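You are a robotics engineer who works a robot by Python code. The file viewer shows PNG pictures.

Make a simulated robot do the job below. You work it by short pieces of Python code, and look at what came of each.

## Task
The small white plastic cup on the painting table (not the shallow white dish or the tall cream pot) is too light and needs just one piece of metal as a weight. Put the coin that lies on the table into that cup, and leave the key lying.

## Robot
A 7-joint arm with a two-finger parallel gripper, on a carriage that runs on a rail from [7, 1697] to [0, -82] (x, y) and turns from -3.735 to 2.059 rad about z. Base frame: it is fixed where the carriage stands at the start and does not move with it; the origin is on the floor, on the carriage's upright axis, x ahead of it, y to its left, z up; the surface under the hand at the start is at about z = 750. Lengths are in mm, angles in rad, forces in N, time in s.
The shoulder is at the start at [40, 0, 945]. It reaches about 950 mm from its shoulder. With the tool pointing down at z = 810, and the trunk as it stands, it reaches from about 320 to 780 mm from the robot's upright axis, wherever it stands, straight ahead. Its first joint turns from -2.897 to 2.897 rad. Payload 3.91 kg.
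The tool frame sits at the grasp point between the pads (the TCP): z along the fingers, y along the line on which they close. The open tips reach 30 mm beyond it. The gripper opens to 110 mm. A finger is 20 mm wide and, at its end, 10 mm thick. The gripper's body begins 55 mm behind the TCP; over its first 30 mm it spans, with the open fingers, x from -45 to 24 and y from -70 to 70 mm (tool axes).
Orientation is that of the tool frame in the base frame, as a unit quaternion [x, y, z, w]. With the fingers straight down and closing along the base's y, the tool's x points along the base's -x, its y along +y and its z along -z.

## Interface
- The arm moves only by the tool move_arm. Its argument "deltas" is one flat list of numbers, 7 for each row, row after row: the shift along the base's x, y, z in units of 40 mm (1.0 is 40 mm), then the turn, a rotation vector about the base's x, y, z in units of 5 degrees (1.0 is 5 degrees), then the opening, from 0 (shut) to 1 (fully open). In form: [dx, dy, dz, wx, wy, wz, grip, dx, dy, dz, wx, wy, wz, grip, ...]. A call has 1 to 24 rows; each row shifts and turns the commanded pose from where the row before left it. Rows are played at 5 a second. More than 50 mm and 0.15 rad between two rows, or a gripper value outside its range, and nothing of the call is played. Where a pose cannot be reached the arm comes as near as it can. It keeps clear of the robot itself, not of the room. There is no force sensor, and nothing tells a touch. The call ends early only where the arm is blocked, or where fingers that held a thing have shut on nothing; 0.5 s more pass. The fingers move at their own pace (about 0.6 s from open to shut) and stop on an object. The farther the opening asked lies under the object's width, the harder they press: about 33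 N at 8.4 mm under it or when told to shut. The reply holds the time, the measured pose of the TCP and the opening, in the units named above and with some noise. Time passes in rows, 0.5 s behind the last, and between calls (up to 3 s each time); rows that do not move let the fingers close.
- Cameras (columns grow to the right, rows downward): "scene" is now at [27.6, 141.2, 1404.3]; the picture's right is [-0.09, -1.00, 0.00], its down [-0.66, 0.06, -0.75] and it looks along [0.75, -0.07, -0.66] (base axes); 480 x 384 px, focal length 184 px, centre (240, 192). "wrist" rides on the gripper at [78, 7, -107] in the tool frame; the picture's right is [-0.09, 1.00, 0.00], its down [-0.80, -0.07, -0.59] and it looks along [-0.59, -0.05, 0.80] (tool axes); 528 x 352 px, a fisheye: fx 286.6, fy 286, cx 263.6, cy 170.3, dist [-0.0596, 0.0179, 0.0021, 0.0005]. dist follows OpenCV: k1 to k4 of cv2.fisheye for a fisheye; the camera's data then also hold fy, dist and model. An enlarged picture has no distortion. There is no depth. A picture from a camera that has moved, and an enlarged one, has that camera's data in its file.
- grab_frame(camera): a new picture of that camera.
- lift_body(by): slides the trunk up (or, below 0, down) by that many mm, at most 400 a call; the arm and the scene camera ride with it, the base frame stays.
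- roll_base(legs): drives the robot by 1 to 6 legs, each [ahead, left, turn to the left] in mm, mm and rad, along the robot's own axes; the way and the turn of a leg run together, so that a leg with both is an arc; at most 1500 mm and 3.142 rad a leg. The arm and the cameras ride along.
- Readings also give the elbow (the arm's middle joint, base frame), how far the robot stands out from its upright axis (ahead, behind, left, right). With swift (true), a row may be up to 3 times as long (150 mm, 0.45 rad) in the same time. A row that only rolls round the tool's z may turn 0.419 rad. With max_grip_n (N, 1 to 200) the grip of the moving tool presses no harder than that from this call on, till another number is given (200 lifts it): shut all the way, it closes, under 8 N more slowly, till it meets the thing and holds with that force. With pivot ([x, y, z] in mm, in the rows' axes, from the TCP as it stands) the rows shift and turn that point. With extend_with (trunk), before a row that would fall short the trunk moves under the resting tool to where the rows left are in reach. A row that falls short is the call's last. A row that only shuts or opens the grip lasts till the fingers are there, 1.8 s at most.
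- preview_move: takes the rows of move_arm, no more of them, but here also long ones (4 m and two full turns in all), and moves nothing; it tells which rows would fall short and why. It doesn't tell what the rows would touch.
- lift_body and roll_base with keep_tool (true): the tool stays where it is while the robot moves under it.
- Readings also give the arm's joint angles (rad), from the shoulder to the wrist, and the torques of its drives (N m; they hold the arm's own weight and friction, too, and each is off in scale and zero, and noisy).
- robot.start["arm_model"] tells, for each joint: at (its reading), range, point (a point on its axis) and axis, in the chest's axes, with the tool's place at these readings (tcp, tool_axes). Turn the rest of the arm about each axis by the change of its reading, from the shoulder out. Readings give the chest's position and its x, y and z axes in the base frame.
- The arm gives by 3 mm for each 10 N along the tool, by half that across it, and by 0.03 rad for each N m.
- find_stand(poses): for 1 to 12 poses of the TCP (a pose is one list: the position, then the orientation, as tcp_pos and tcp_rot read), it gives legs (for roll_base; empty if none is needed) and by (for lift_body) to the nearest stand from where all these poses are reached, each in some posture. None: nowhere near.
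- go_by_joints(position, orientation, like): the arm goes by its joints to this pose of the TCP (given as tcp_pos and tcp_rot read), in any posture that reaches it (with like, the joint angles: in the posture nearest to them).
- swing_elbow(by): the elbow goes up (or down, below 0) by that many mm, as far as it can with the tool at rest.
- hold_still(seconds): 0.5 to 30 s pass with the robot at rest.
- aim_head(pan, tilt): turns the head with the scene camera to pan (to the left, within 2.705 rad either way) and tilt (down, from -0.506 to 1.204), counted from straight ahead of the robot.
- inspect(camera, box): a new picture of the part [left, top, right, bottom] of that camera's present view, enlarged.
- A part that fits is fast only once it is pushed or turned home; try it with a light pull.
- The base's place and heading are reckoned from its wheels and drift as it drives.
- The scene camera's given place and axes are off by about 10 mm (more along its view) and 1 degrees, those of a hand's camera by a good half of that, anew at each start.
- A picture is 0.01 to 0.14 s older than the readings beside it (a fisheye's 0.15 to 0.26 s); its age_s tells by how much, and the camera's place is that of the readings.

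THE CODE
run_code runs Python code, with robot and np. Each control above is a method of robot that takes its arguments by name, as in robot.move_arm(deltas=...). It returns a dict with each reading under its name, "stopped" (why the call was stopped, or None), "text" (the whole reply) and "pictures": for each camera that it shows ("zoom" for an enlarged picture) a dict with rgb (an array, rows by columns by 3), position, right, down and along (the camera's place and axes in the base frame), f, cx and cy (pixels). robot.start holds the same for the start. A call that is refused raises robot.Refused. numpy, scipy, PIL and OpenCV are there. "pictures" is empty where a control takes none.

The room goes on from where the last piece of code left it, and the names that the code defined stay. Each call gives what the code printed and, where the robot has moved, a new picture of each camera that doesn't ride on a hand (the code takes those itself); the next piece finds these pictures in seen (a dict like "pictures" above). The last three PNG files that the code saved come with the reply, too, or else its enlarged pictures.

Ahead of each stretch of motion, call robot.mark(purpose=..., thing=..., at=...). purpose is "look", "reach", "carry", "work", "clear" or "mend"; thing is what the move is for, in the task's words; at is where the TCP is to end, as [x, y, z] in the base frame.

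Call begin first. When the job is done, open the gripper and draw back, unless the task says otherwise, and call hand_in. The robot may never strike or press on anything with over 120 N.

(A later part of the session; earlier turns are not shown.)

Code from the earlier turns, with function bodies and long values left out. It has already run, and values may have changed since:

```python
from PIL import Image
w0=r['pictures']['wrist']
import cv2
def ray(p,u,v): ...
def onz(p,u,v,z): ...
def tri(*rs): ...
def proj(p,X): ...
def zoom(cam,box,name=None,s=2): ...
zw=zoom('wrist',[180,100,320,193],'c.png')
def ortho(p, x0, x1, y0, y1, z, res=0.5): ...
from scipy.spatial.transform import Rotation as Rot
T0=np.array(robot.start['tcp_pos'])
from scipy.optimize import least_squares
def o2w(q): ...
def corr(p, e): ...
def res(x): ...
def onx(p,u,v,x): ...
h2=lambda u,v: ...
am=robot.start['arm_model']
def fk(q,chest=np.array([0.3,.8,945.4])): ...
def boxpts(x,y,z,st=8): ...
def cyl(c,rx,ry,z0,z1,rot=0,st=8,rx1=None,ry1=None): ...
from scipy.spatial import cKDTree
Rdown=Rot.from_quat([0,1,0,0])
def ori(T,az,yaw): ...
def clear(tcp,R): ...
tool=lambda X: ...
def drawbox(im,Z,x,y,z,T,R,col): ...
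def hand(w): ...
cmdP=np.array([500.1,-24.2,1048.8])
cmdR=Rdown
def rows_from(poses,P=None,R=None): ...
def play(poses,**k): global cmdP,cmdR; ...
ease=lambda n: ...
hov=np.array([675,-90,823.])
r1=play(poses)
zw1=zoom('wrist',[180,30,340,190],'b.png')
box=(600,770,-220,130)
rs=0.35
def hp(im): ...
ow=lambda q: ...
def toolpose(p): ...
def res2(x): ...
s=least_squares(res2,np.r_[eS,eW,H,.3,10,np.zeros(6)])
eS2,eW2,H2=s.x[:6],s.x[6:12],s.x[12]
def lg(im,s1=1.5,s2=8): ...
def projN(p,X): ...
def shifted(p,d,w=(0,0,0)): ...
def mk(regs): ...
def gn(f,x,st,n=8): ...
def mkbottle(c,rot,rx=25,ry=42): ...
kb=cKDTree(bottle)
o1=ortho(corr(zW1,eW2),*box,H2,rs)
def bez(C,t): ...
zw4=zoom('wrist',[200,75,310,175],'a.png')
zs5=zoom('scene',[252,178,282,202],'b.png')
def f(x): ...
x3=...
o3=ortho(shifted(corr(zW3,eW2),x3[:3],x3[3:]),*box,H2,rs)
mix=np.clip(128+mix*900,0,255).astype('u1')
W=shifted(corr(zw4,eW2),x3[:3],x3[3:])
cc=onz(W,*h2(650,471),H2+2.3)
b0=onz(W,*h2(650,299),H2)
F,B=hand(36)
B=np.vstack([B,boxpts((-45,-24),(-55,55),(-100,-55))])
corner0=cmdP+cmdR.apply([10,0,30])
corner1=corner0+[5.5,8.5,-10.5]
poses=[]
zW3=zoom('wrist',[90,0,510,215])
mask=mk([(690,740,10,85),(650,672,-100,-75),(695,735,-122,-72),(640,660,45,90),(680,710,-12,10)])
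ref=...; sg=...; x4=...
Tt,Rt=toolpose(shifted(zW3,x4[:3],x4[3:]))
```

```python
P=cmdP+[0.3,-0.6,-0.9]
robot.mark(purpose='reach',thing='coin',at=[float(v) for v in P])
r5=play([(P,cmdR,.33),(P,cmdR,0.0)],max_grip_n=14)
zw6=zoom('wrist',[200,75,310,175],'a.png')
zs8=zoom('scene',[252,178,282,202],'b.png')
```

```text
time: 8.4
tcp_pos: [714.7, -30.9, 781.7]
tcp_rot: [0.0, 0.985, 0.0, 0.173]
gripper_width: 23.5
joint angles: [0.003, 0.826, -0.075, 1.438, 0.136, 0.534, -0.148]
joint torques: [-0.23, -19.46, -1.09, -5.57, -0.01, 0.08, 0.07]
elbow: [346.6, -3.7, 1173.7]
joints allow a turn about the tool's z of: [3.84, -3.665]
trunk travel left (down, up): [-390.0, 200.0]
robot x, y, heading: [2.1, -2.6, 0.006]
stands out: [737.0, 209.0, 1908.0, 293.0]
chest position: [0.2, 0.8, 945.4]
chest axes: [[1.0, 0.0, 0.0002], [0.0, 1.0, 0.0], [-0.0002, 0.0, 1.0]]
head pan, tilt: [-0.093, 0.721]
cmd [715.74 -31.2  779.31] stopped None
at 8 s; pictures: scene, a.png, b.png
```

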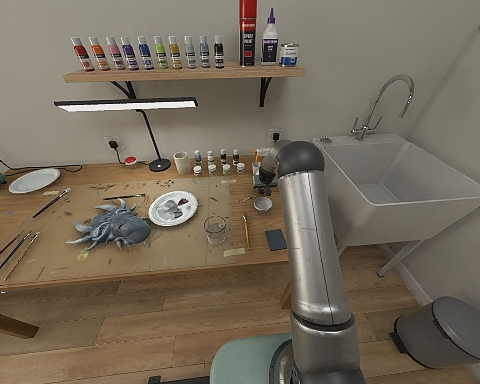

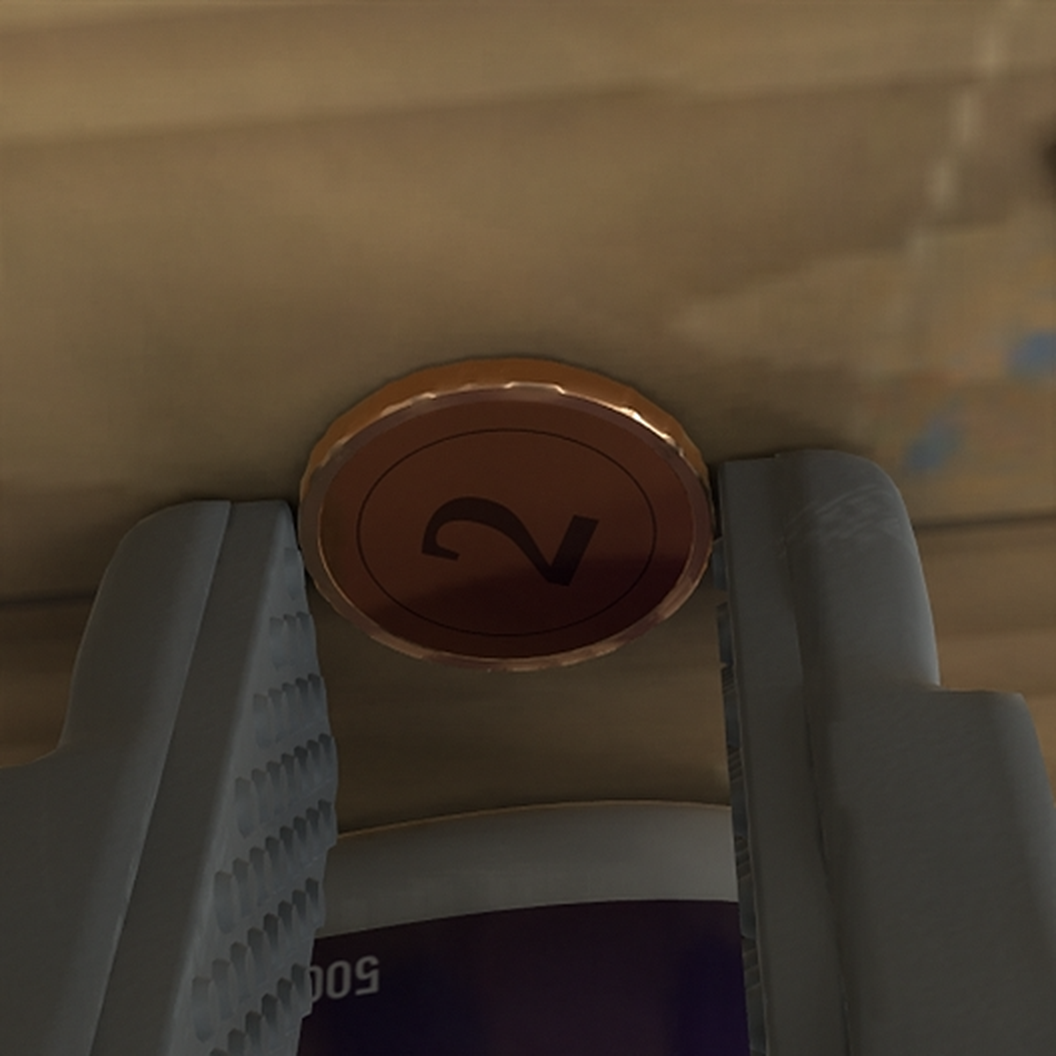

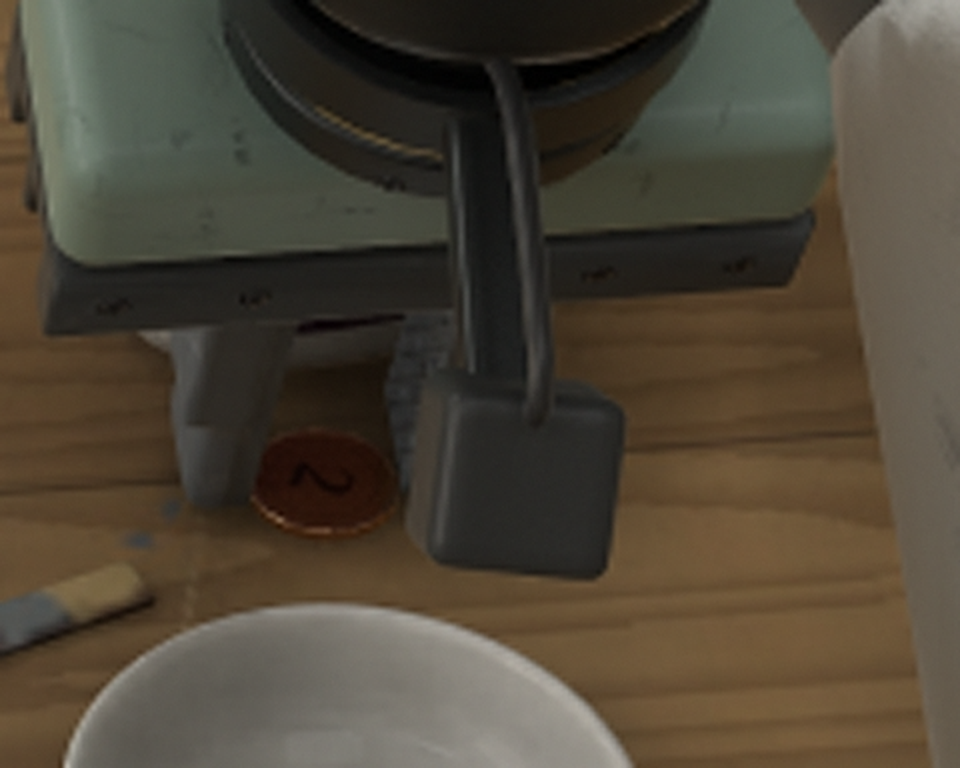

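```python
np.set_printoptions(precision=1,suppress=True,linewidth=160)
cT=np.array([7.5,0,29.7])
bottle=mkbottle((775,-46),16,rx=27,ry=43);kb=cKDTree(bottle)
F,B=hand(32);B=np.vstack([B,boxpts((-45,-24),(-55,55),(-100,-55))])
cupc=np.array([901,-35,808.])
out=[]
for T in (55,58,60,62,65,68,70):
    for az in range(-40,-58,-1):
      R=ori(T,az,az);d=np.linalg.norm(cupc+[0,0,15]-R.apply(cT)+R.apply([0,0,-205])-[40,0,945])
      if d>738 or d<731: continue
      for roll in (-10,-5,0,5,10):
        R=ori(T,az,az+roll);tcp=cupc+[0,0,15]-R.apply(cT)
        out.append(np.r_[T,az,roll,clear(tcp,R)])
out=np.array(out);print(out[np.argsort(-out[:,3])][:14])
def ik(P,R,q0):
    q=np.array(q0,float)
    def e(q):
        p,r,_=fk(q);return np.r_[(p-P)/300,(r*R.inv()).as_rotvec()]
    for i in range(25):
        r=e(q);J=np.array([(e(q+d)-r)/1e-5 for d in np.eye(7)*1e-5]).T
        q-=J.T@np.linalg.solve(J@J.T+1e-5*np.eye(6),r)
        if np.abs(r).max()<1e-5:break
    return q
from scipy.spatial.transform import Slerp
from scipy.interpolate import CubicSpline
Rd=ori(65,-50,-50)
c0=cmdP+cmdR.apply(cT);pre=cupc+[-28,52,36]
ctrl=[c0,c0+[-12,0,60],(660,40,850),(740,130,855),(835,70,852),pre]
sl=Slerp([0,1],Rot.concatenate([cmdR,Rd]))
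poses=[];q=np.array(r5['joint angles'])
for t in ease(22):
    u=np.clip((t-.06)/.9,0,1);R=sl(u*u*(3-2*u));c=bez(ctrl,t);P=c-R.apply(cT);poses.append((P,R,0.));q=ik(P,R,q)
    print(c,clear(P,R),'wrist',P+R.apply([0,0,-205]),'elbow',fk(q)[2][3],np.round(q*100).astype(int))
print(robot.preview_move(deltas=rows_from(poses+[(cupc+[0,0,15]-Rd.apply(cT),Rd,0.)]))['text'])
```

```text
[[ 65.  -50.   10.   22.5  42.    9.6  34.4 738.4]
 [ 70.  -51.   10.   22.2  35.    9.5  20.8 738.1]
 [ 65.  -50.    0.   22.2  47.1  13.   36.5 737.2]
 [ 65.  -50.    5.   22.1  44.2  11.3  35.1 737.8]
 [ 70.  -51.    0.   21.7  40.   12.9  23.  737. ]
 [ 62.  -49.    5.   21.6  48.1  11.5  43.4 737.6]
 [ 62.  -49.   10.   21.5  46.4   9.6  42.7 738.1]
 [ 70.  -51.    5.   21.5  37.1  11.1  21.5 737.6]
 [ 68.  -50.   10.   21.4  38.4   9.6  26.2 736.1]
 [ 70.  -51.   -5.   21.3  43.5  11.   22.7 736.4]
 [ 68.  -50.    5.   21.2  40.5  11.2  26.9 735.5]
 [ 65.  -49.   10.   21.2  42.9   9.5  34.4 735.2]
 [ 62.  -49.    0.   21.   49.   13.   44.7 737. ]
 [ 70.  -50.   10.   20.9  36.1   9.6  20.8 734.8]]
[718.5 -31.2 750.4] [ 12.   38.5 139.   -3.8 606.8] wrist [645.3 -31.2 973.5] elbow [ 345.7   -3.8 1174.7] [  1  83  -7 144  14  53 -15]
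[717.5 -30.9 754.8] [ 13.5  39.1 141.3   0.7 606. ] wrist [644.3 -30.9 977.9] elbow [ 343.5   -3.5 1177.6] [  0  82  -7 144  14  54 -15]
[715.6 -29.8 762. ] [ 15.   39.7 143.7   7.9 604.4] wrist [642.3 -29.8 985.1] elbow [ 339.9   -2.5 1182.2] [  0  80  -8 145  13  54 -15]
[712.6 -27.  771.4] [ 18.   40.2 145.5  17.2 601.8] wrist [639.2 -26.8 994.4] elbow [ 334.8   -0.3 1188.6] [ -1  78  -8 146  13  55 -14]
[709.  -21.7 782.4] [ 21.7  41.3 148.   28.1 596.9] wrist [ 633.5  -19.8 1004.8] elbow [ 327.7    5.4 1196.9] [ -3  75 -10 148  13  55 -12]
[705.3 -13.1 794.3] [ 25.6  41.6 151.2  39.7 589.3] wrist [ 625.1   -7.1 1014.9] elbow [ 318.7   16.1 1206.4] [ -7  72 -13 152  12  53  -7]
[702.7  -1.3 806.3] [ 30.5  42.2 155.4  51.2 580.4] wrist [ 614.9   11.9 1023.7] elbow [ 308.5   33.4 1215.3] [-15  69 -18 156  10  49   2]
[702.6  13.2 817.6] [ 34.8  47.  159.6  62.  572.1] wrist [ 604.5   37.3 1029.6] elbow [ 298.1   58.6 1221.2] [-26  67 -28 159   7  44  15]
[706.4  29.3 827.6] [ 40.5  57.1 162.6  71.3 567.3] wrist [ 596.6   68.  1031.6] elbow [ 288.8   92.6 1220.5] [-41  67 -41 161   3  40  32]
[714.8  45.1 835.9] [ 47.8  70.9 163.6  79.  568.9] wrist [ 593.5  101.5 1028.8] elbow [ 281.6  134.  1209.8] [-58  72 -58 161   0  37  51]
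[728.2  58.7 842.1] [ 54.1  65.8 160.8  84.9 578.4] wrist [ 597.2  134.8 1021.6] elbow [ 277.9  177.4 1186.7] [-73  81 -74 157   0  37  70]
[745.7  68.4 846.4] [ 55.3  66.8 154.4  89.1 595.2] wrist [ 608.2  164.5 1010.7] elbow [ 279.2  214.5 1153.1] [-82  93 -88 149   1  40  86]
[766.   72.9 848.9] [ 54.   82.3 144.1  91.8 617.1] wrist [625.5 187.7 997.9] elbow [ 286.6  238.6 1114.6] [-86 106 -99 139   4  46 101]
[787.5  72.2 849.9] [ 53.9 108.9 130.5  85.3 641. ] wrist [646.7 202.9 984.9] elbow [ 299.7  248.  1077.6] [ -85  117 -106  127    5   54  112]
[808.4  66.8 849.9] [ 55.4  95.6 115.1  76.2 663.6] wrist [669.  209.8 973.4] elbow [ 316.2  244.7 1046.7] [ -82  126 -112  114    7   62  121]
[827.1  58.1 849.2] [ 49.2  77.5  98.6  69.1 682.9] wrist [689.6 209.8 964.1] elbow [ 333.2  233.1 1023.5] [ -76  132 -115  102    7   68  128]
[842.6  47.9 848.1] [ 42.   63.8  82.2  64.1 697.6] wrist [706.7 204.9 957.6] elbow [ 348.4  217.8 1007.4] [ -71  137 -117   92    7   74  132]
[854.7  37.8 846.8] [ 37.5  54.9  68.1  60.9 707.9] wrist [719.7 197.4 953.7] elbow [360.4 202.7 997.2] [ -66  140 -118   83    7   77  134]
[863.3  29.  845.7] [ 35.8  50.2  57.4  59.2 714.2] wrist [728.6 189.5 951.7] elbow [368.8 190.1 991.4] [ -62  141 -118   78    8   79  134]
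[868.9  22.4 844.8] [ 34.4  48.1  50.3  58.3 717.9] wrist [734.2 182.9 950.8] elbow [374.2 181.2 988.2] [ -59  142 -118   74    8   80  134]
[872.   18.4 844.2] [ 33.1  47.3  46.3  57.7 719.9] wrist [737.3 178.9 950.2] elbow [377.2 176.1 986.4] [ -57  142 -118   72    8   80  133]
[873.  17. 844.] [ 32.9  47.1  45.1  57.5 720.5] wrist [738.3 177.5 950. ] elbow [378.1 174.4 985.8] [ -57  143 -118   71    8   80  133]
every row is in reach
at 8 s; pictures: scene
```

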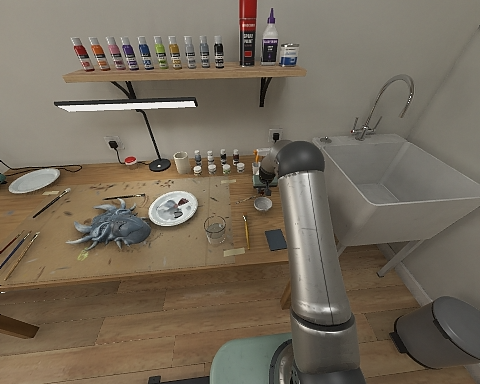

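```python
S0=corr(robot.start['pictures']['scene'],eS2)
print('glass rim',tri(ray(S0,214.5,223.8),ray(corr(w0,eW2),*h2(872,74))),'foot',onz(corr(w0,eW2),*h2(815,55),H2+5))
q=np.array(am['at'])
for t in np.linspace(0,1,10): q=ik(T0+(hov-T0)*t,Rdown,q)
print(np.round(q*1000),r1['joint angles'])
ss=lambda u:(lambda v:v*v*(3-2*v))(np.clip(u,0,1))
Rd=ori(63,-49,-49);zd=Rd.apply([0,0,1]);z0=cmdR.apply([0,0,1])
def oriz(zx,zy,yaw):
    return ori(np.degrees(np.arcsin(np.hypot(zx,zy))),np.degrees(np.arctan2(zy,zx)),yaw)
pre=cupc+[-30,48,38]
ctrl=[c0,c0+[-10,0,70],(680,45,865),(735,115,868),(835,66,858),pre]
poses=[];q=np.array(r5['joint angles'])
for t in ease(24):
    R=oriz(z0[0]+(zd[0]-z0[0])*ss((t-.3)/.68),zd[1]*ss((t-.05)/.95),-49*ss((t-.15)/.8));c=bez(ctrl,t);P=c-R.apply(cT);poses.append((P,R,0.));q=ik(P,R,q)
    print(c,clear(P,R),'wrist',P+R.apply([0,0,-205]),'elbow',fk(q)[2][3],np.round(q*100).astype(int))
D=np.array(rows_from(poses)).reshape(-1,7);print(np.linalg.norm(D[:,:3],axis=1).max()*40,np.linalg.norm(D[:,3:6],axis=1).max()*5)
print(robot.preview_move(deltas=rows_from(poses))['text'])
```

```text
glass rim (array([471.2, 202.3, 842.4]), [np.float64(1.5830374948317585), np.float64(1.583037494831701)]) foot [473.1 204.1 754.3]
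[  74.  844. -119. 1239.  101. 1064. -203.] [0.079, 0.84, -0.11, 1.246, 0.094, 1.065, -0.199]
[718.6 -31.2 750.3] [ 11.9  38.6 138.9  -3.8 606.9] wrist [645.4 -31.2 973.4] elbow [ 345.7   -3.8 1174.7] [  1  83  -7 144  14  53 -15]
[717.9 -31.  754.7] [ 13.   39.5 140.8   0.6 606.4] wrist [644.7 -31.  977.8] elbow [ 343.8   -3.5 1177.2] [  1  82  -7 144  14  54 -15]
[716.7 -30.1 761.8] [ 13.9  40.8 142.6   7.7 605.6] wrist [643.5 -30.1 984.9] elbow [ 340.6   -2.7 1181.3] [  0  81  -8 144  13  55 -15]
[714.9 -28.  771.2] [ 15.6  42.3 143.3  17.  604.4] wrist [641.7 -27.9 994.3] elbow [ 336.3   -1.  1186.7] [  0  79  -8 145  13  56 -14]
[712.7 -24.  782.3] [ 18.2  44.3 144.2  28.  603. ] wrist [ 639.5  -22.5 1005.4] elbow [ 331.     3.3 1193.1] [ -2  77  -9 146  13  57 -13]
[710.4 -17.5 794.5] [ 19.7  46.9 145.3  39.8 601.7] wrist [ 637.2  -12.9 1017.5] elbow [ 325.2   10.9 1199.6] [ -5  74 -11 146  11  59 -10]
[708.5  -8.4 807.1] [ 22.   49.6 147.4  51.9 601.3] wrist [ 635.3    1.6 1030. ] elbow [ 319.3   22.5 1205.3] [-10  72 -15 146   9  61  -5]
[707.9   3.2 819.3] [ 24.3  54.3 150.4  63.5 602.9] wrist [ 634.7   21.1 1041.7] elbow [ 314.1   38.4 1209. ] [-16  71 -20 146   7  63   3]
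[709.4  16.5 830.5] [ 27.3  62.6 153.8  74.  607.3] wrist [ 636.1   44.7 1051.8] elbow [ 310.4   57.6 1209.3] [-24  71 -26 144   4  67  14]
[713.9  30.5 840.2] [ 25.2  73.2 156.3  82.8 613.6] wrist [ 638.8   71.3 1058.9] elbow [ 308.1   79.5 1206.1] [-33  73 -34 141   0  70  27]
[721.7  43.7 847.8] [ 25.3  85.7 157.4  89.8 621.4] wrist [ 642.3   98.9 1061.8] elbow [ 307.2  103.  1198.7] [-42  75 -42 137  -3  72  42]
[733.1  54.9 853.4] [ 28.5  98.4 155.5  94.9 630.7] wrist [ 647.3  125.6 1060.2] elbow [ 308.1  126.9 1186.8] [-50  80 -50 132  -6  73  58]
[747.7  62.8 856.9] [ 32.4 111.6 150.5  98.2 641.2] wrist [ 654.   149.3 1054.1] elbow [ 311.   149.6 1170. ] [-57  86 -59 127  -8  74  74]
[764.8  66.9 858.6] [ 36.7 114.2 142.  100.2 652.5] wrist [ 662.5  168.6 1043.9] elbow [ 316.1  169.1 1149. ] [-62  93 -67 121  -9  74  89]
[783.1  66.8 858.7] [ 39.3 118.7 130.6 100.9 663.8] wrist [ 672.5  182.5 1030.5] elbow [ 323.1  184.  1125.2] [-65 101 -75 114 -11  74 103]
[801.6  63.  857.7] [ 39.3 104.2 117.9 100.7 674.7] wrist [ 683.4  190.7 1015.3] elbow [ 331.5  193.3 1100.3] [-66 108 -82 108 -11  74 114]
[818.9  56.3 856. ] [ 35.4  88.1 104.6  99.2 684.7] wrist [ 694.4  193.8 1000. ] elbow [ 340.6  196.9 1076.6] [-66 116 -88 101 -12  74 124]
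[834.2  47.8 854. ] [ 30.4  74.3  90.1  87.6 693.5] wrist [704.9 192.7 986.1] elbow [ 349.7  195.5 1055.8] [-64 122 -92  95 -13  75 131]
[846.7  38.8 851.9] [ 27.5  64.   76.1  78.5 700.9] wrist [714.4 188.7 975. ] elbow [ 358.1  190.6 1039.4] [-62 126 -95  89 -14  75 136]
[856.4  30.2 849.9] [ 27.5  57.4  64.4  72.1 706.8] wrist [722.3 183.2 967.3] elbow [ 365.3  183.7 1027.6] [-60 130 -97  84 -14  76 138]
[863.3  23.  848.2] [ 27.   53.6  55.7  68.2 711.2] wrist [728.5 177.4 962.7] elbow [ 371.   176.7 1020. ] [-57 132 -98  80 -14  76 138]
[867.8  17.5 847. ] [ 26.1  51.9  49.9  66.2 714.1] wrist [732.8 172.6 960.5] elbow [ 375.   170.8 1015.6] [-55 133 -98  78 -14  77 138]
[870.2  14.1 846.3] [ 25.7  51.1  46.6  65.3 715.7] wrist [735.3 169.4 959.5] elbow [ 377.3  167.1 1013.4] [-54 134 -97  76 -14  77 138]
[871.  13. 846.] [ 25.2  50.9  45.5  65.  716.2] wrist [736.  168.3 959.2] elbow [ 378.   165.9 1012.8] [-54 134 -97  76 -14  77 138]
18.319243362886148 7.456305367396256
every row is in reach
at 8 s; pictures: scene
```

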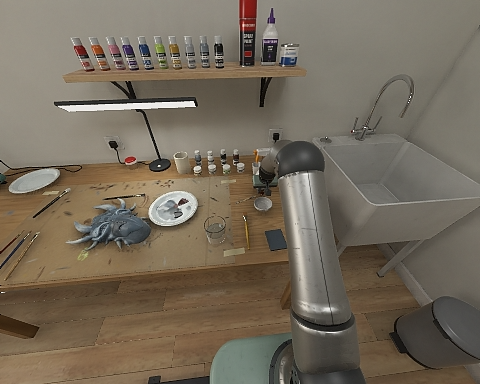

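```python
pre=cupc+[-27,50,36]
ctrl=[c0,c0+[-12,0,70],(665,45,865),(735,125,866),(838,70,856),pre]
poses=[]
for t in ease(24):
    R=oriz(z0[0]+(zd[0]-z0[0])*ss((t-.28)/.70),zd[1]*ss((t-.05)/.93),-49*ss((t-.15)/.8));c=bez(ctrl,t);poses.append((c-R.apply(cT),R,0.))
print(np.array([clear(p,r)[0] for p,r,g in poses]))
pv=robot.preview_move(deltas=rows_from(poses))['text'];print(pv);assert 'every row' in pv
robot.mark(purpose='carry',thing='coin',at=[float(v) for v in cupc+[0,0,14]-Rd.apply(cT)])
r6=play(poses)
w6=robot.grab_frame(camera='wrist')['pictures']['wrist']
Image.fromarray(w6['rgb']).resize((1056,704),Image.LANCZOS).save('a.png')
zw7=zoom('wrist',[130,0,330,180],'b.png')
zs9=zoom('scene',[215,135,285,191],'c.png')
```

```text
[12.  13.2 14.5 16.6 19.9 22.5 25.8 29.1 32.6 31.1 32.2 35.  39.3 43.7 46.  45.7 41.1 36.  32.9 32.4 31.6 30.3 29.4 29. ]
every row is in reach
time: 13.6
tcp_pos: [857.6, 31.3, 864.1]
tcp_rot: [0.353, 0.776, -0.216, 0.476]
gripper_width: 23.4
joint angles: [-0.525, 1.344, -0.962, 0.726, -0.154, 0.787, 1.384]
joint torques: [-0.05, -26.81, -6.16, -4.07, -0.72, -0.12, -0.07]
elbow: [377.5, 160.1, 1008.7]
joints allow a turn about the tool's z of: [1.92, -4.712]
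trunk travel left (down, up): [-390.0, 200.0]
robot x, y, heading: [2.1, -2.6, 0.006]
stands out: [895.0, 209.0, 1908.0, 293.0]
chest position: [0.3, 0.8, 945.4]
chest axes: [[1.0, 0.0, 0.0], [0.0, 1.0, 0.0], [0.0, 0.0, 1.0]]
head pan, tilt: [-0.093, 0.721]
cmd [858.9  32.4 864.2] stopped None
at 14 s; pictures: scene, a.png, b.png, c.png
```

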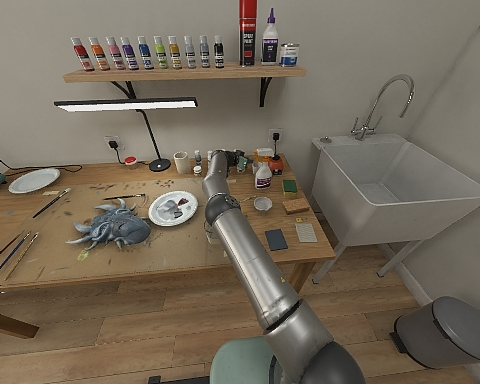

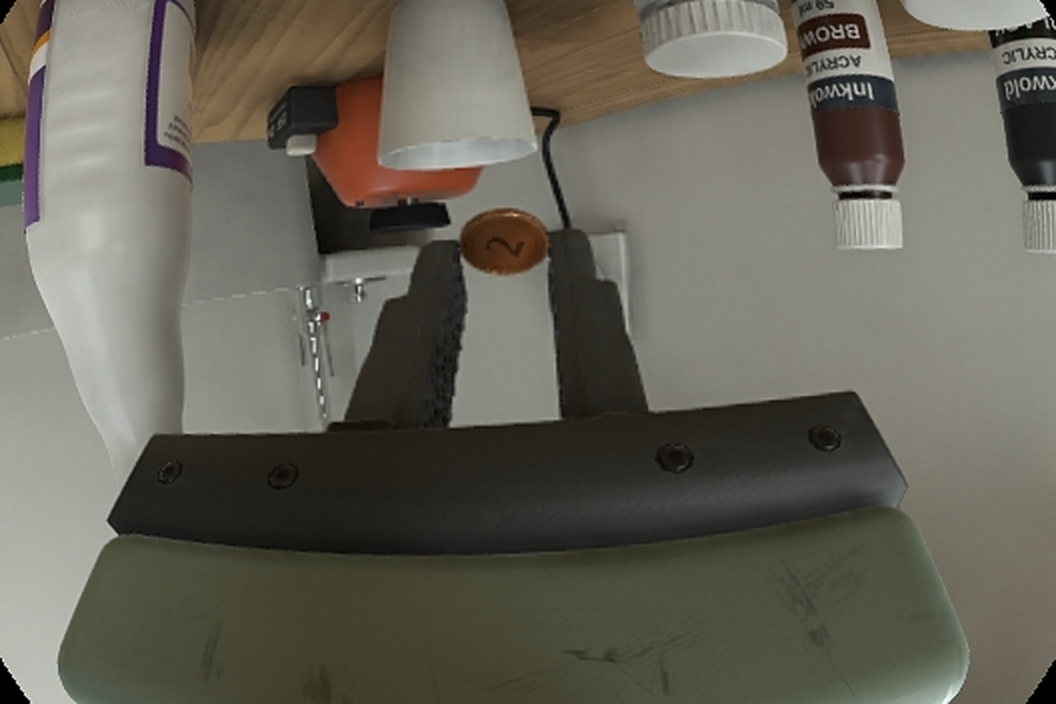

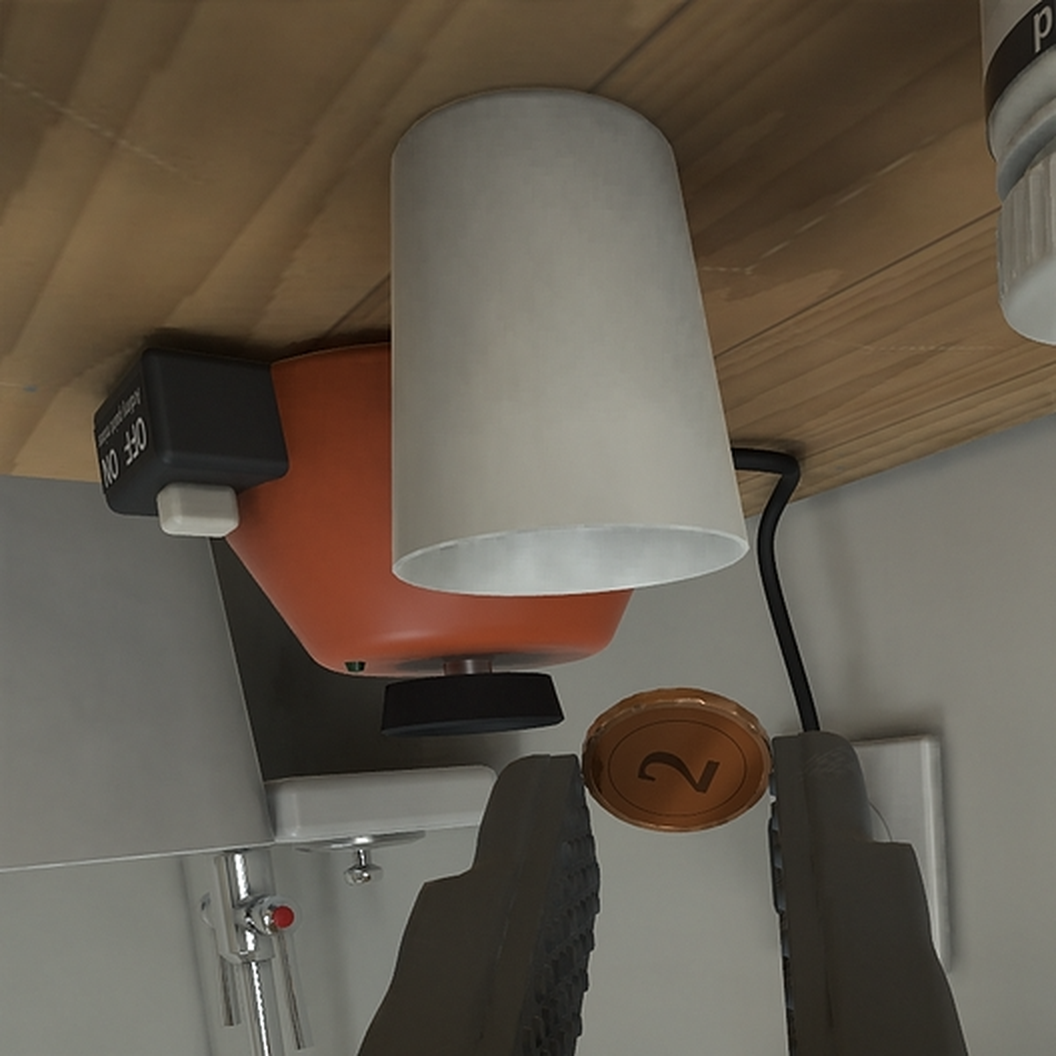

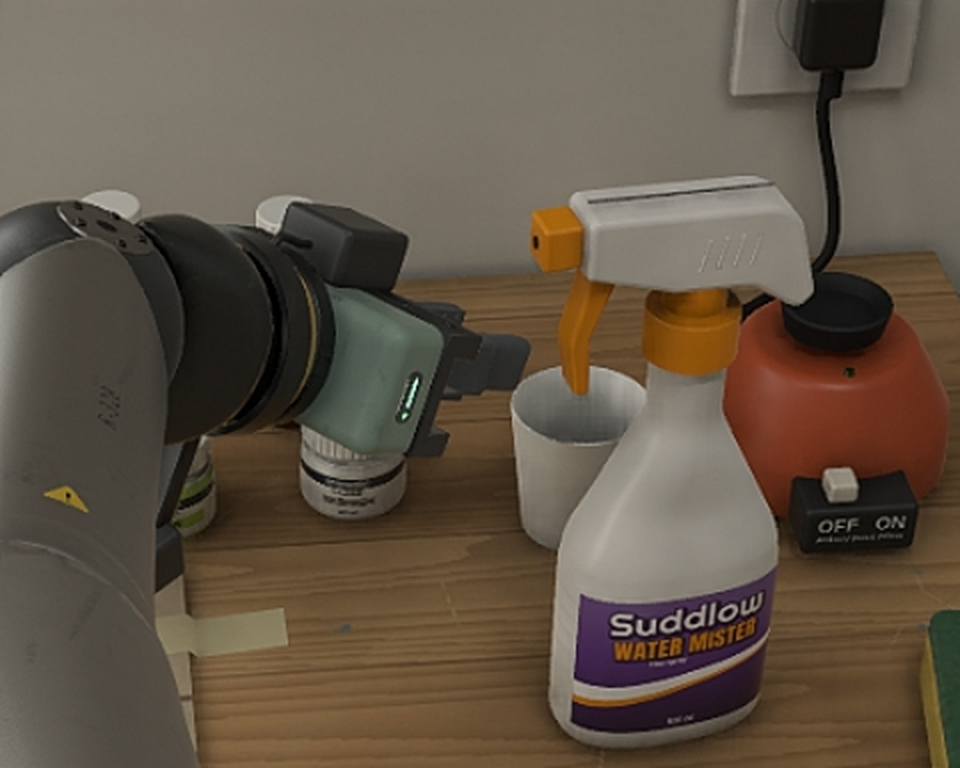

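```python
W=corr(zw7,eW2);S=corr(zs9,eS2)
rimW=[(392,570),(749,546),(570,525),(570,595),(450,539),(690,528),(450,590),(690,577)]
rimS=[(511,405),(580,444),(560,366),(600,367),(643,388),(530,430),(525,379),(615,441)]
baseW=[(392,155),(440,108),(530,87),(620,100),(672,140)]
aa=np.linspace(0,2*np.pi,720)
def circ(c,r): return np.c_[c[0]+r*np.cos(aa),c[1]+r*np.sin(aa),c[2]+0*aa]
def rr(x):
    o=[]
    for Z,L,C in((W,rimW,circ(x[:3],x[3])),(S,rimS,circ(x[:3],x[3])),(W,baseW,circ([x[0],x[1],x[5]],x[4]))):
        p=projN(Z,C)*2+.5;o+=[np.linalg.norm(p-uv,axis=1).min() for uv in L]
    return o
sc=least_squares(rr,[901,-35,808,29,23,749.3],diff_step=1e-4);print(sc.x,sc.fun)
T6,R6=toolpose(zw7);print('tcp',T6,'coin',T6+R6.apply(cT),proj(W,T6+R6.apply(cT))*2)
print('tip corner in scene',[proj(S,T6+R6.apply([x,-20,30]))*2 for x in(10,-10)])
im=np.array(Image.fromarray(w6['rgb']).resize((1056,704),Image.LANCZOS));Z=corr(w6,eW2)
for X in bottle:
    if (X-Z['position'])@Z['along']>10:
        p=proj(Z,X)*2+.5;cv2.circle(im,(int(p[0]),int(p[1])),1,(255,0,0),-1)
Image.fromarray(im).save('a.png')
im=np.array(Image.fromarray(zs9['rgb']).resize((960,768),Image.LANCZOS))
drawbox(im,S,(-24,24),(-55,55),(-102,-55),T6,R6,(255,0,0));drawbox(im,S,(-45,-24),(-25,25),(-120,-75),T6,R6,(0,255,0));drawbox(im,S,(-10,10),(-22,22),(0,30),T6,R6,(255,255,0))
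for p in projN(S,bottle)*2+.5: cv2.circle(im,(int(p[0]),int(p[1])),1,(255,0,0),-1)
Image.fromarray(im).save('b.png')
```

```text
[892.6 -35.8 809.7  29.8  22.4 749.1] [1.6 4.5 2.4 1.6 5.4 1.  2.6 0.6 3.  5.2 4.2 2.8 1.8 1.8 4.8 6.5 0.4 1.3 0.5 0.9 0.2]
tcp [857.4  31.1 864.5] coin [872.5  13.7 844.3] [675.9 763.3]
tip corner in scene [array([513.7, 394.8]), array([531.1, 346.5])]
at 14 s; pictures: a.png, b.png
```

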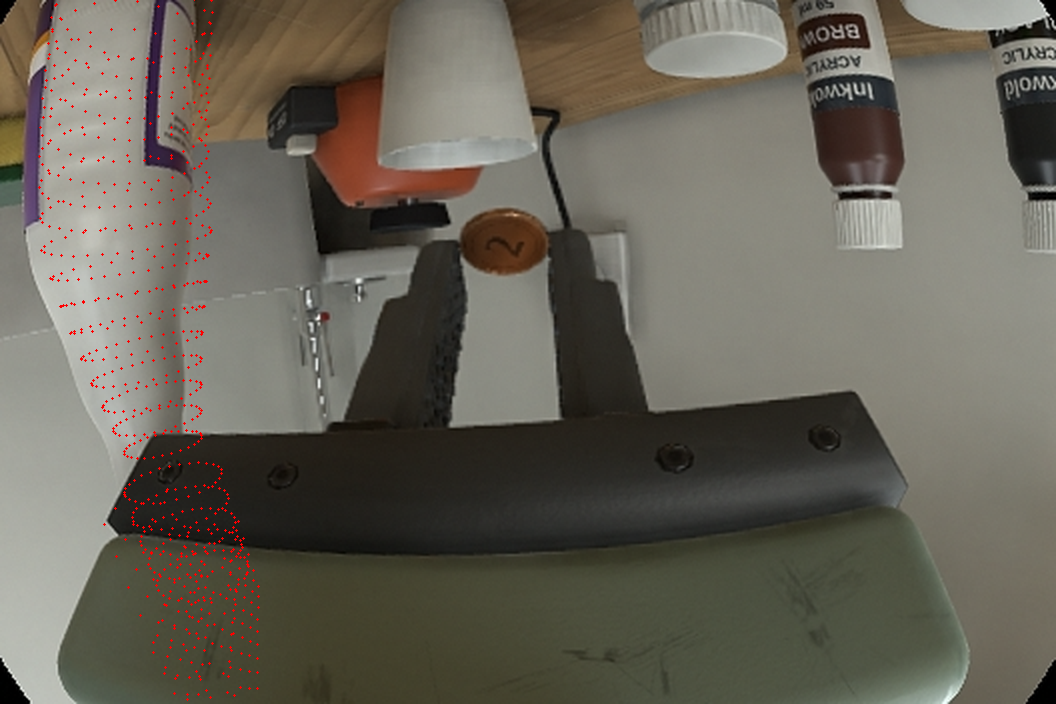

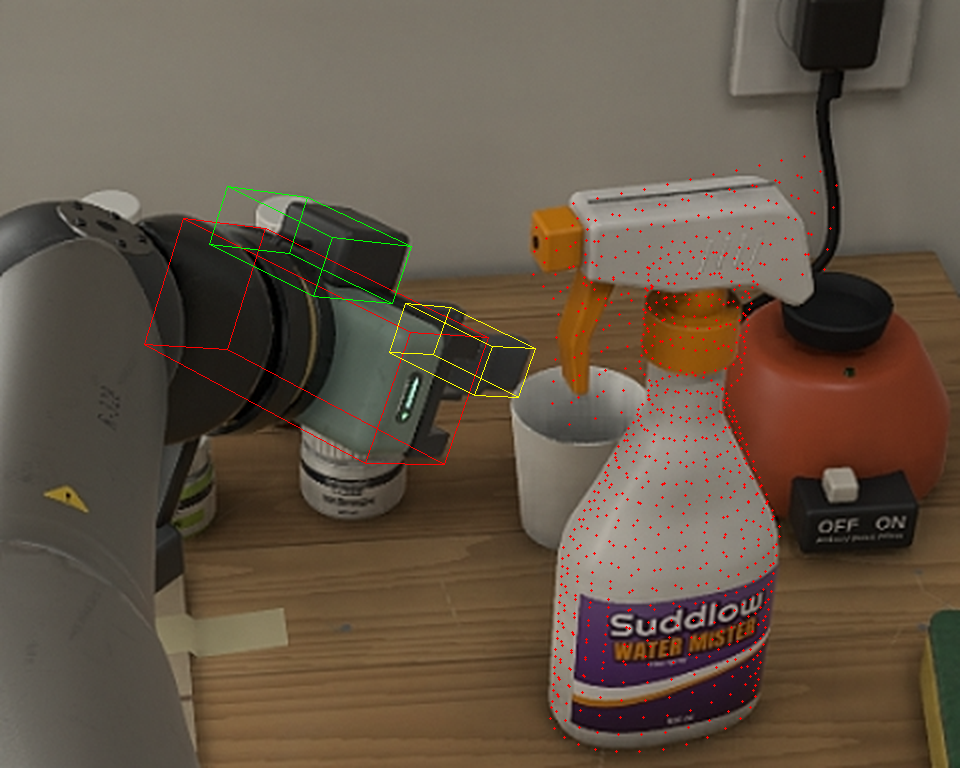

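```python
baseS=[(521,515),(533,536),(556,549)]
def rr(x):
    o=[];Wd=shifted(W,x[5:8],x[8:11])
    for Z,L,C in((Wd,rimW,circ(x[:3],x[3])),(S,rimS,circ(x[:3],x[3])),(Wd,baseW,circ([x[0],x[1],749.5],x[4])),(S,baseS,circ([x[0],x[1],749.5],x[4]))):
        p=(projN(Z,C)*2+.5).astype('f4');o+=[cv2.pointPolygonTest(p,(float(u),float(v)),True)/2 for u,v in L]
    Tt,Rt=toolpose(shifted(zw7,x[5:8],x[8:11]))
    o+=list((proj(S,Tt+Rt.apply([-10,-17,30]))*2+.5-(530,338))/4)
    return np.r_[o,x[5:8]/3,x[8:11]/.4]
x,sd,e=gn(rr,np.r_[897,-35,809,29.5,22.5,np.zeros(6)],[.2]*8+[.05]*3,15);print(x,sd,e)
Tt,Rt=toolpose(shifted(zw7,x[5:8],x[8:11]));cn=Tt+Rt.apply(cT);cupc=x[:3].copy();print('coin now',cn,'to cup',cupc-cn)
cup=cyl(cupc,22.5,22.5,750,cupc[2],rx1=x[3],ry1=x[3]);cup=np.vstack([cup,circ(cupc,x[3]-1)]);kc=cKDTree(cup)
F,B=hand(32)
dT=cupc+[0,0,12]-cn
for t in (.25,.5,.75,1):
    d=bez([(0,0,0),dT*[.55,.4,.1],dT*[1,.9,.5],dT],t);print(d,clear(Tt+d,Rt))
print(robot.preview_move(deltas=rows_from([(cmdP+dT,cmdR,0)]))['text'])
```

```text
[896.9 -34.7 809.1  29.1  22.    5.8  -1.9  -0.1  -0.    0.5   0.3] [0.7 0.5 0.4 0.3 0.3 1.6 1.3 1.1 0.2 0.2 0.4] 0.6677615139072055
coin now [878.9  12.3 843.5] to cup [ 18.  -47.  -34.4]
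[  7.  -14.6  -2.9] [ 30.   47.7  29.6  60.4 727.2]
[ 12.7 -28.8  -7.8] [ 24.8  51.8  24.1  55.4 729.9]
[ 16.6 -40.4 -14.5] [ 20.3  51.3  17.5  48.8 731.6]
[ 18.  -47.  -22.4] [ 17.3  49.3   9.7  40.9 732. ]
every row is in reach
at 14 s; pictures: scene
```

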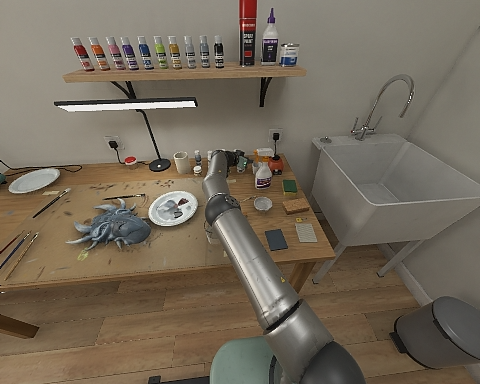

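```python
dT=cupc+[1,1.5,11]-cn
P0=cmdP.copy()
robot.mark(purpose='carry',thing='coin',at=[float(v) for v in P0+dT])
r7=play([(P0+bez([(0,0,0),dT*[.55,.4,.1],dT*[1,.9,.5],dT],t),cmdR,0.) for t in ease(7)])
zw8=zoom('wrist',[150,0,350,180],'a.png')
zs10=zoom('scene',[232,143,282,183],'b.png')
W=corr(zw8,eW2);T7,R7=toolpose(zw8)
```

```text
time: 15.2
tcp_pos: [876.5, -12.8, 841.0]
tcp_rot: [0.353, 0.776, -0.217, 0.476]
gripper_width: 23.4
joint angles: [-0.414, 1.407, -0.944, 0.616, -0.147, 0.771, 1.368]
joint torques: [0.19, -27.28, -5.84, -4.42, -0.71, -0.27, 0.04]
elbow: [397.2, 126.7, 984.9]
joints allow a turn about the tool's z of: [1.745, -4.538]
trunk travel left (down, up): [-390.0, 200.0]
robot x, y, heading: [2.1, -2.6, 0.006]
stands out: [914.0, 209.0, 1908.0, 293.0]
chest position: [0.3, 0.8, 945.4]
chest axes: [[1.0, 0.0, 0.0], [0.0, 1.0, 0.0], [0.0, 0.0, 1.0]]
head pan, tilt: [-0.093, 0.721]
cmd [877.9 -13.1 840.8] stopped None
at 15 s; pictures: scene, a.png, b.png
```

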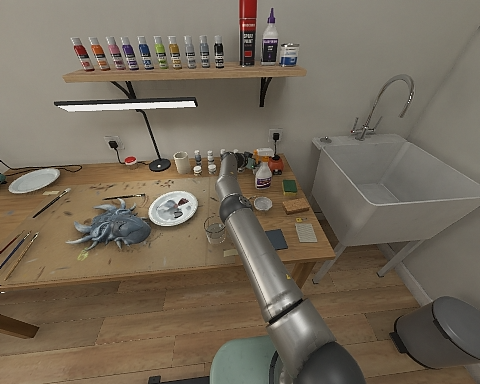

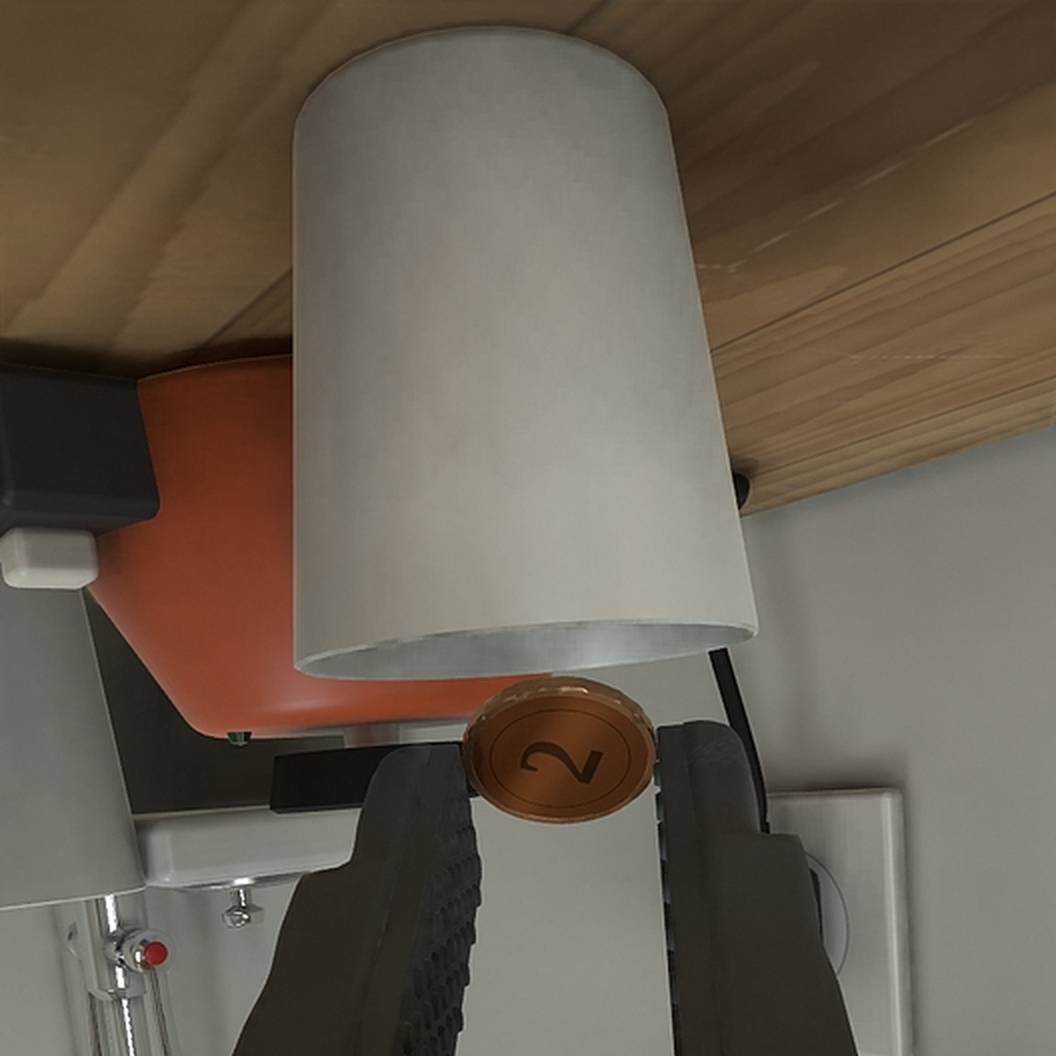

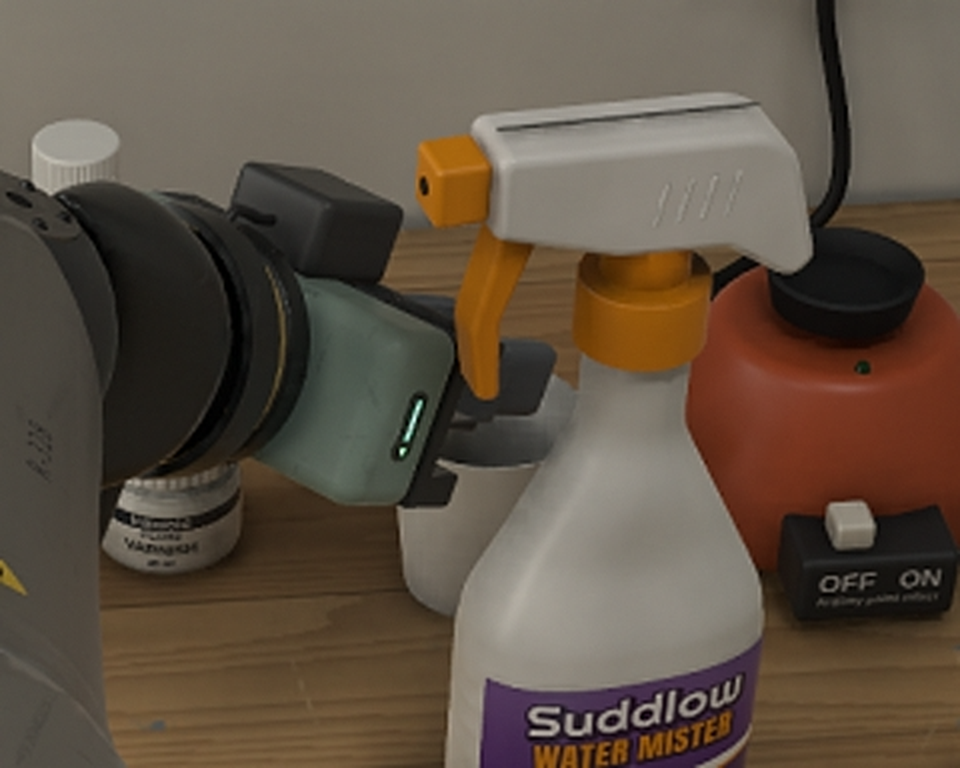

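```python
robot.mark(purpose='clear',thing='coin',at=[float(v) for v in cmdP])
r8=play([(cmdP,cmdR,.33)])
zw9=zoom('wrist',[150,0,350,180],'a.png')
zs11=zoom('scene',[232,143,282,183],'b.png')
w8=robot.grab_frame(camera='wrist')['pictures']['wrist']
Image.fromarray(w8['rgb']).resize((1056,704),Image.LANCZOS).save('c.png')
```

```text
time: 15.8
tcp_pos: [876.5, -12.7, 841.2]
tcp_rot: [0.353, 0.776, -0.217, 0.476]
gripper_width: 36.3
joint angles: [-0.414, 1.407, -0.944, 0.616, -0.147, 0.771, 1.368]
joint torques: [0.49, -27.7, -5.84, -4.25, -0.69, -0.1, -0.09]
elbow: [397.2, 126.7, 984.9]
joints allow a turn about the tool's z of: [1.745, -4.538]
trunk travel left (down, up): [-390.0, 200.0]
robot x, y, heading: [2.1, -2.6, 0.006]
stands out: [919.0, 209.0, 1908.0, 293.0]
chest position: [0.3, 0.8, 945.4]
chest axes: [[1.0, 0.0, 0.0], [0.0, 1.0, 0.0], [0.0, 0.0, 1.0]]
head pan, tilt: [-0.093, 0.721]
cmd [877.9 -13.1 840.8] stopped None
at 16 s; pictures: scene, a.png, b.png, c.png
```

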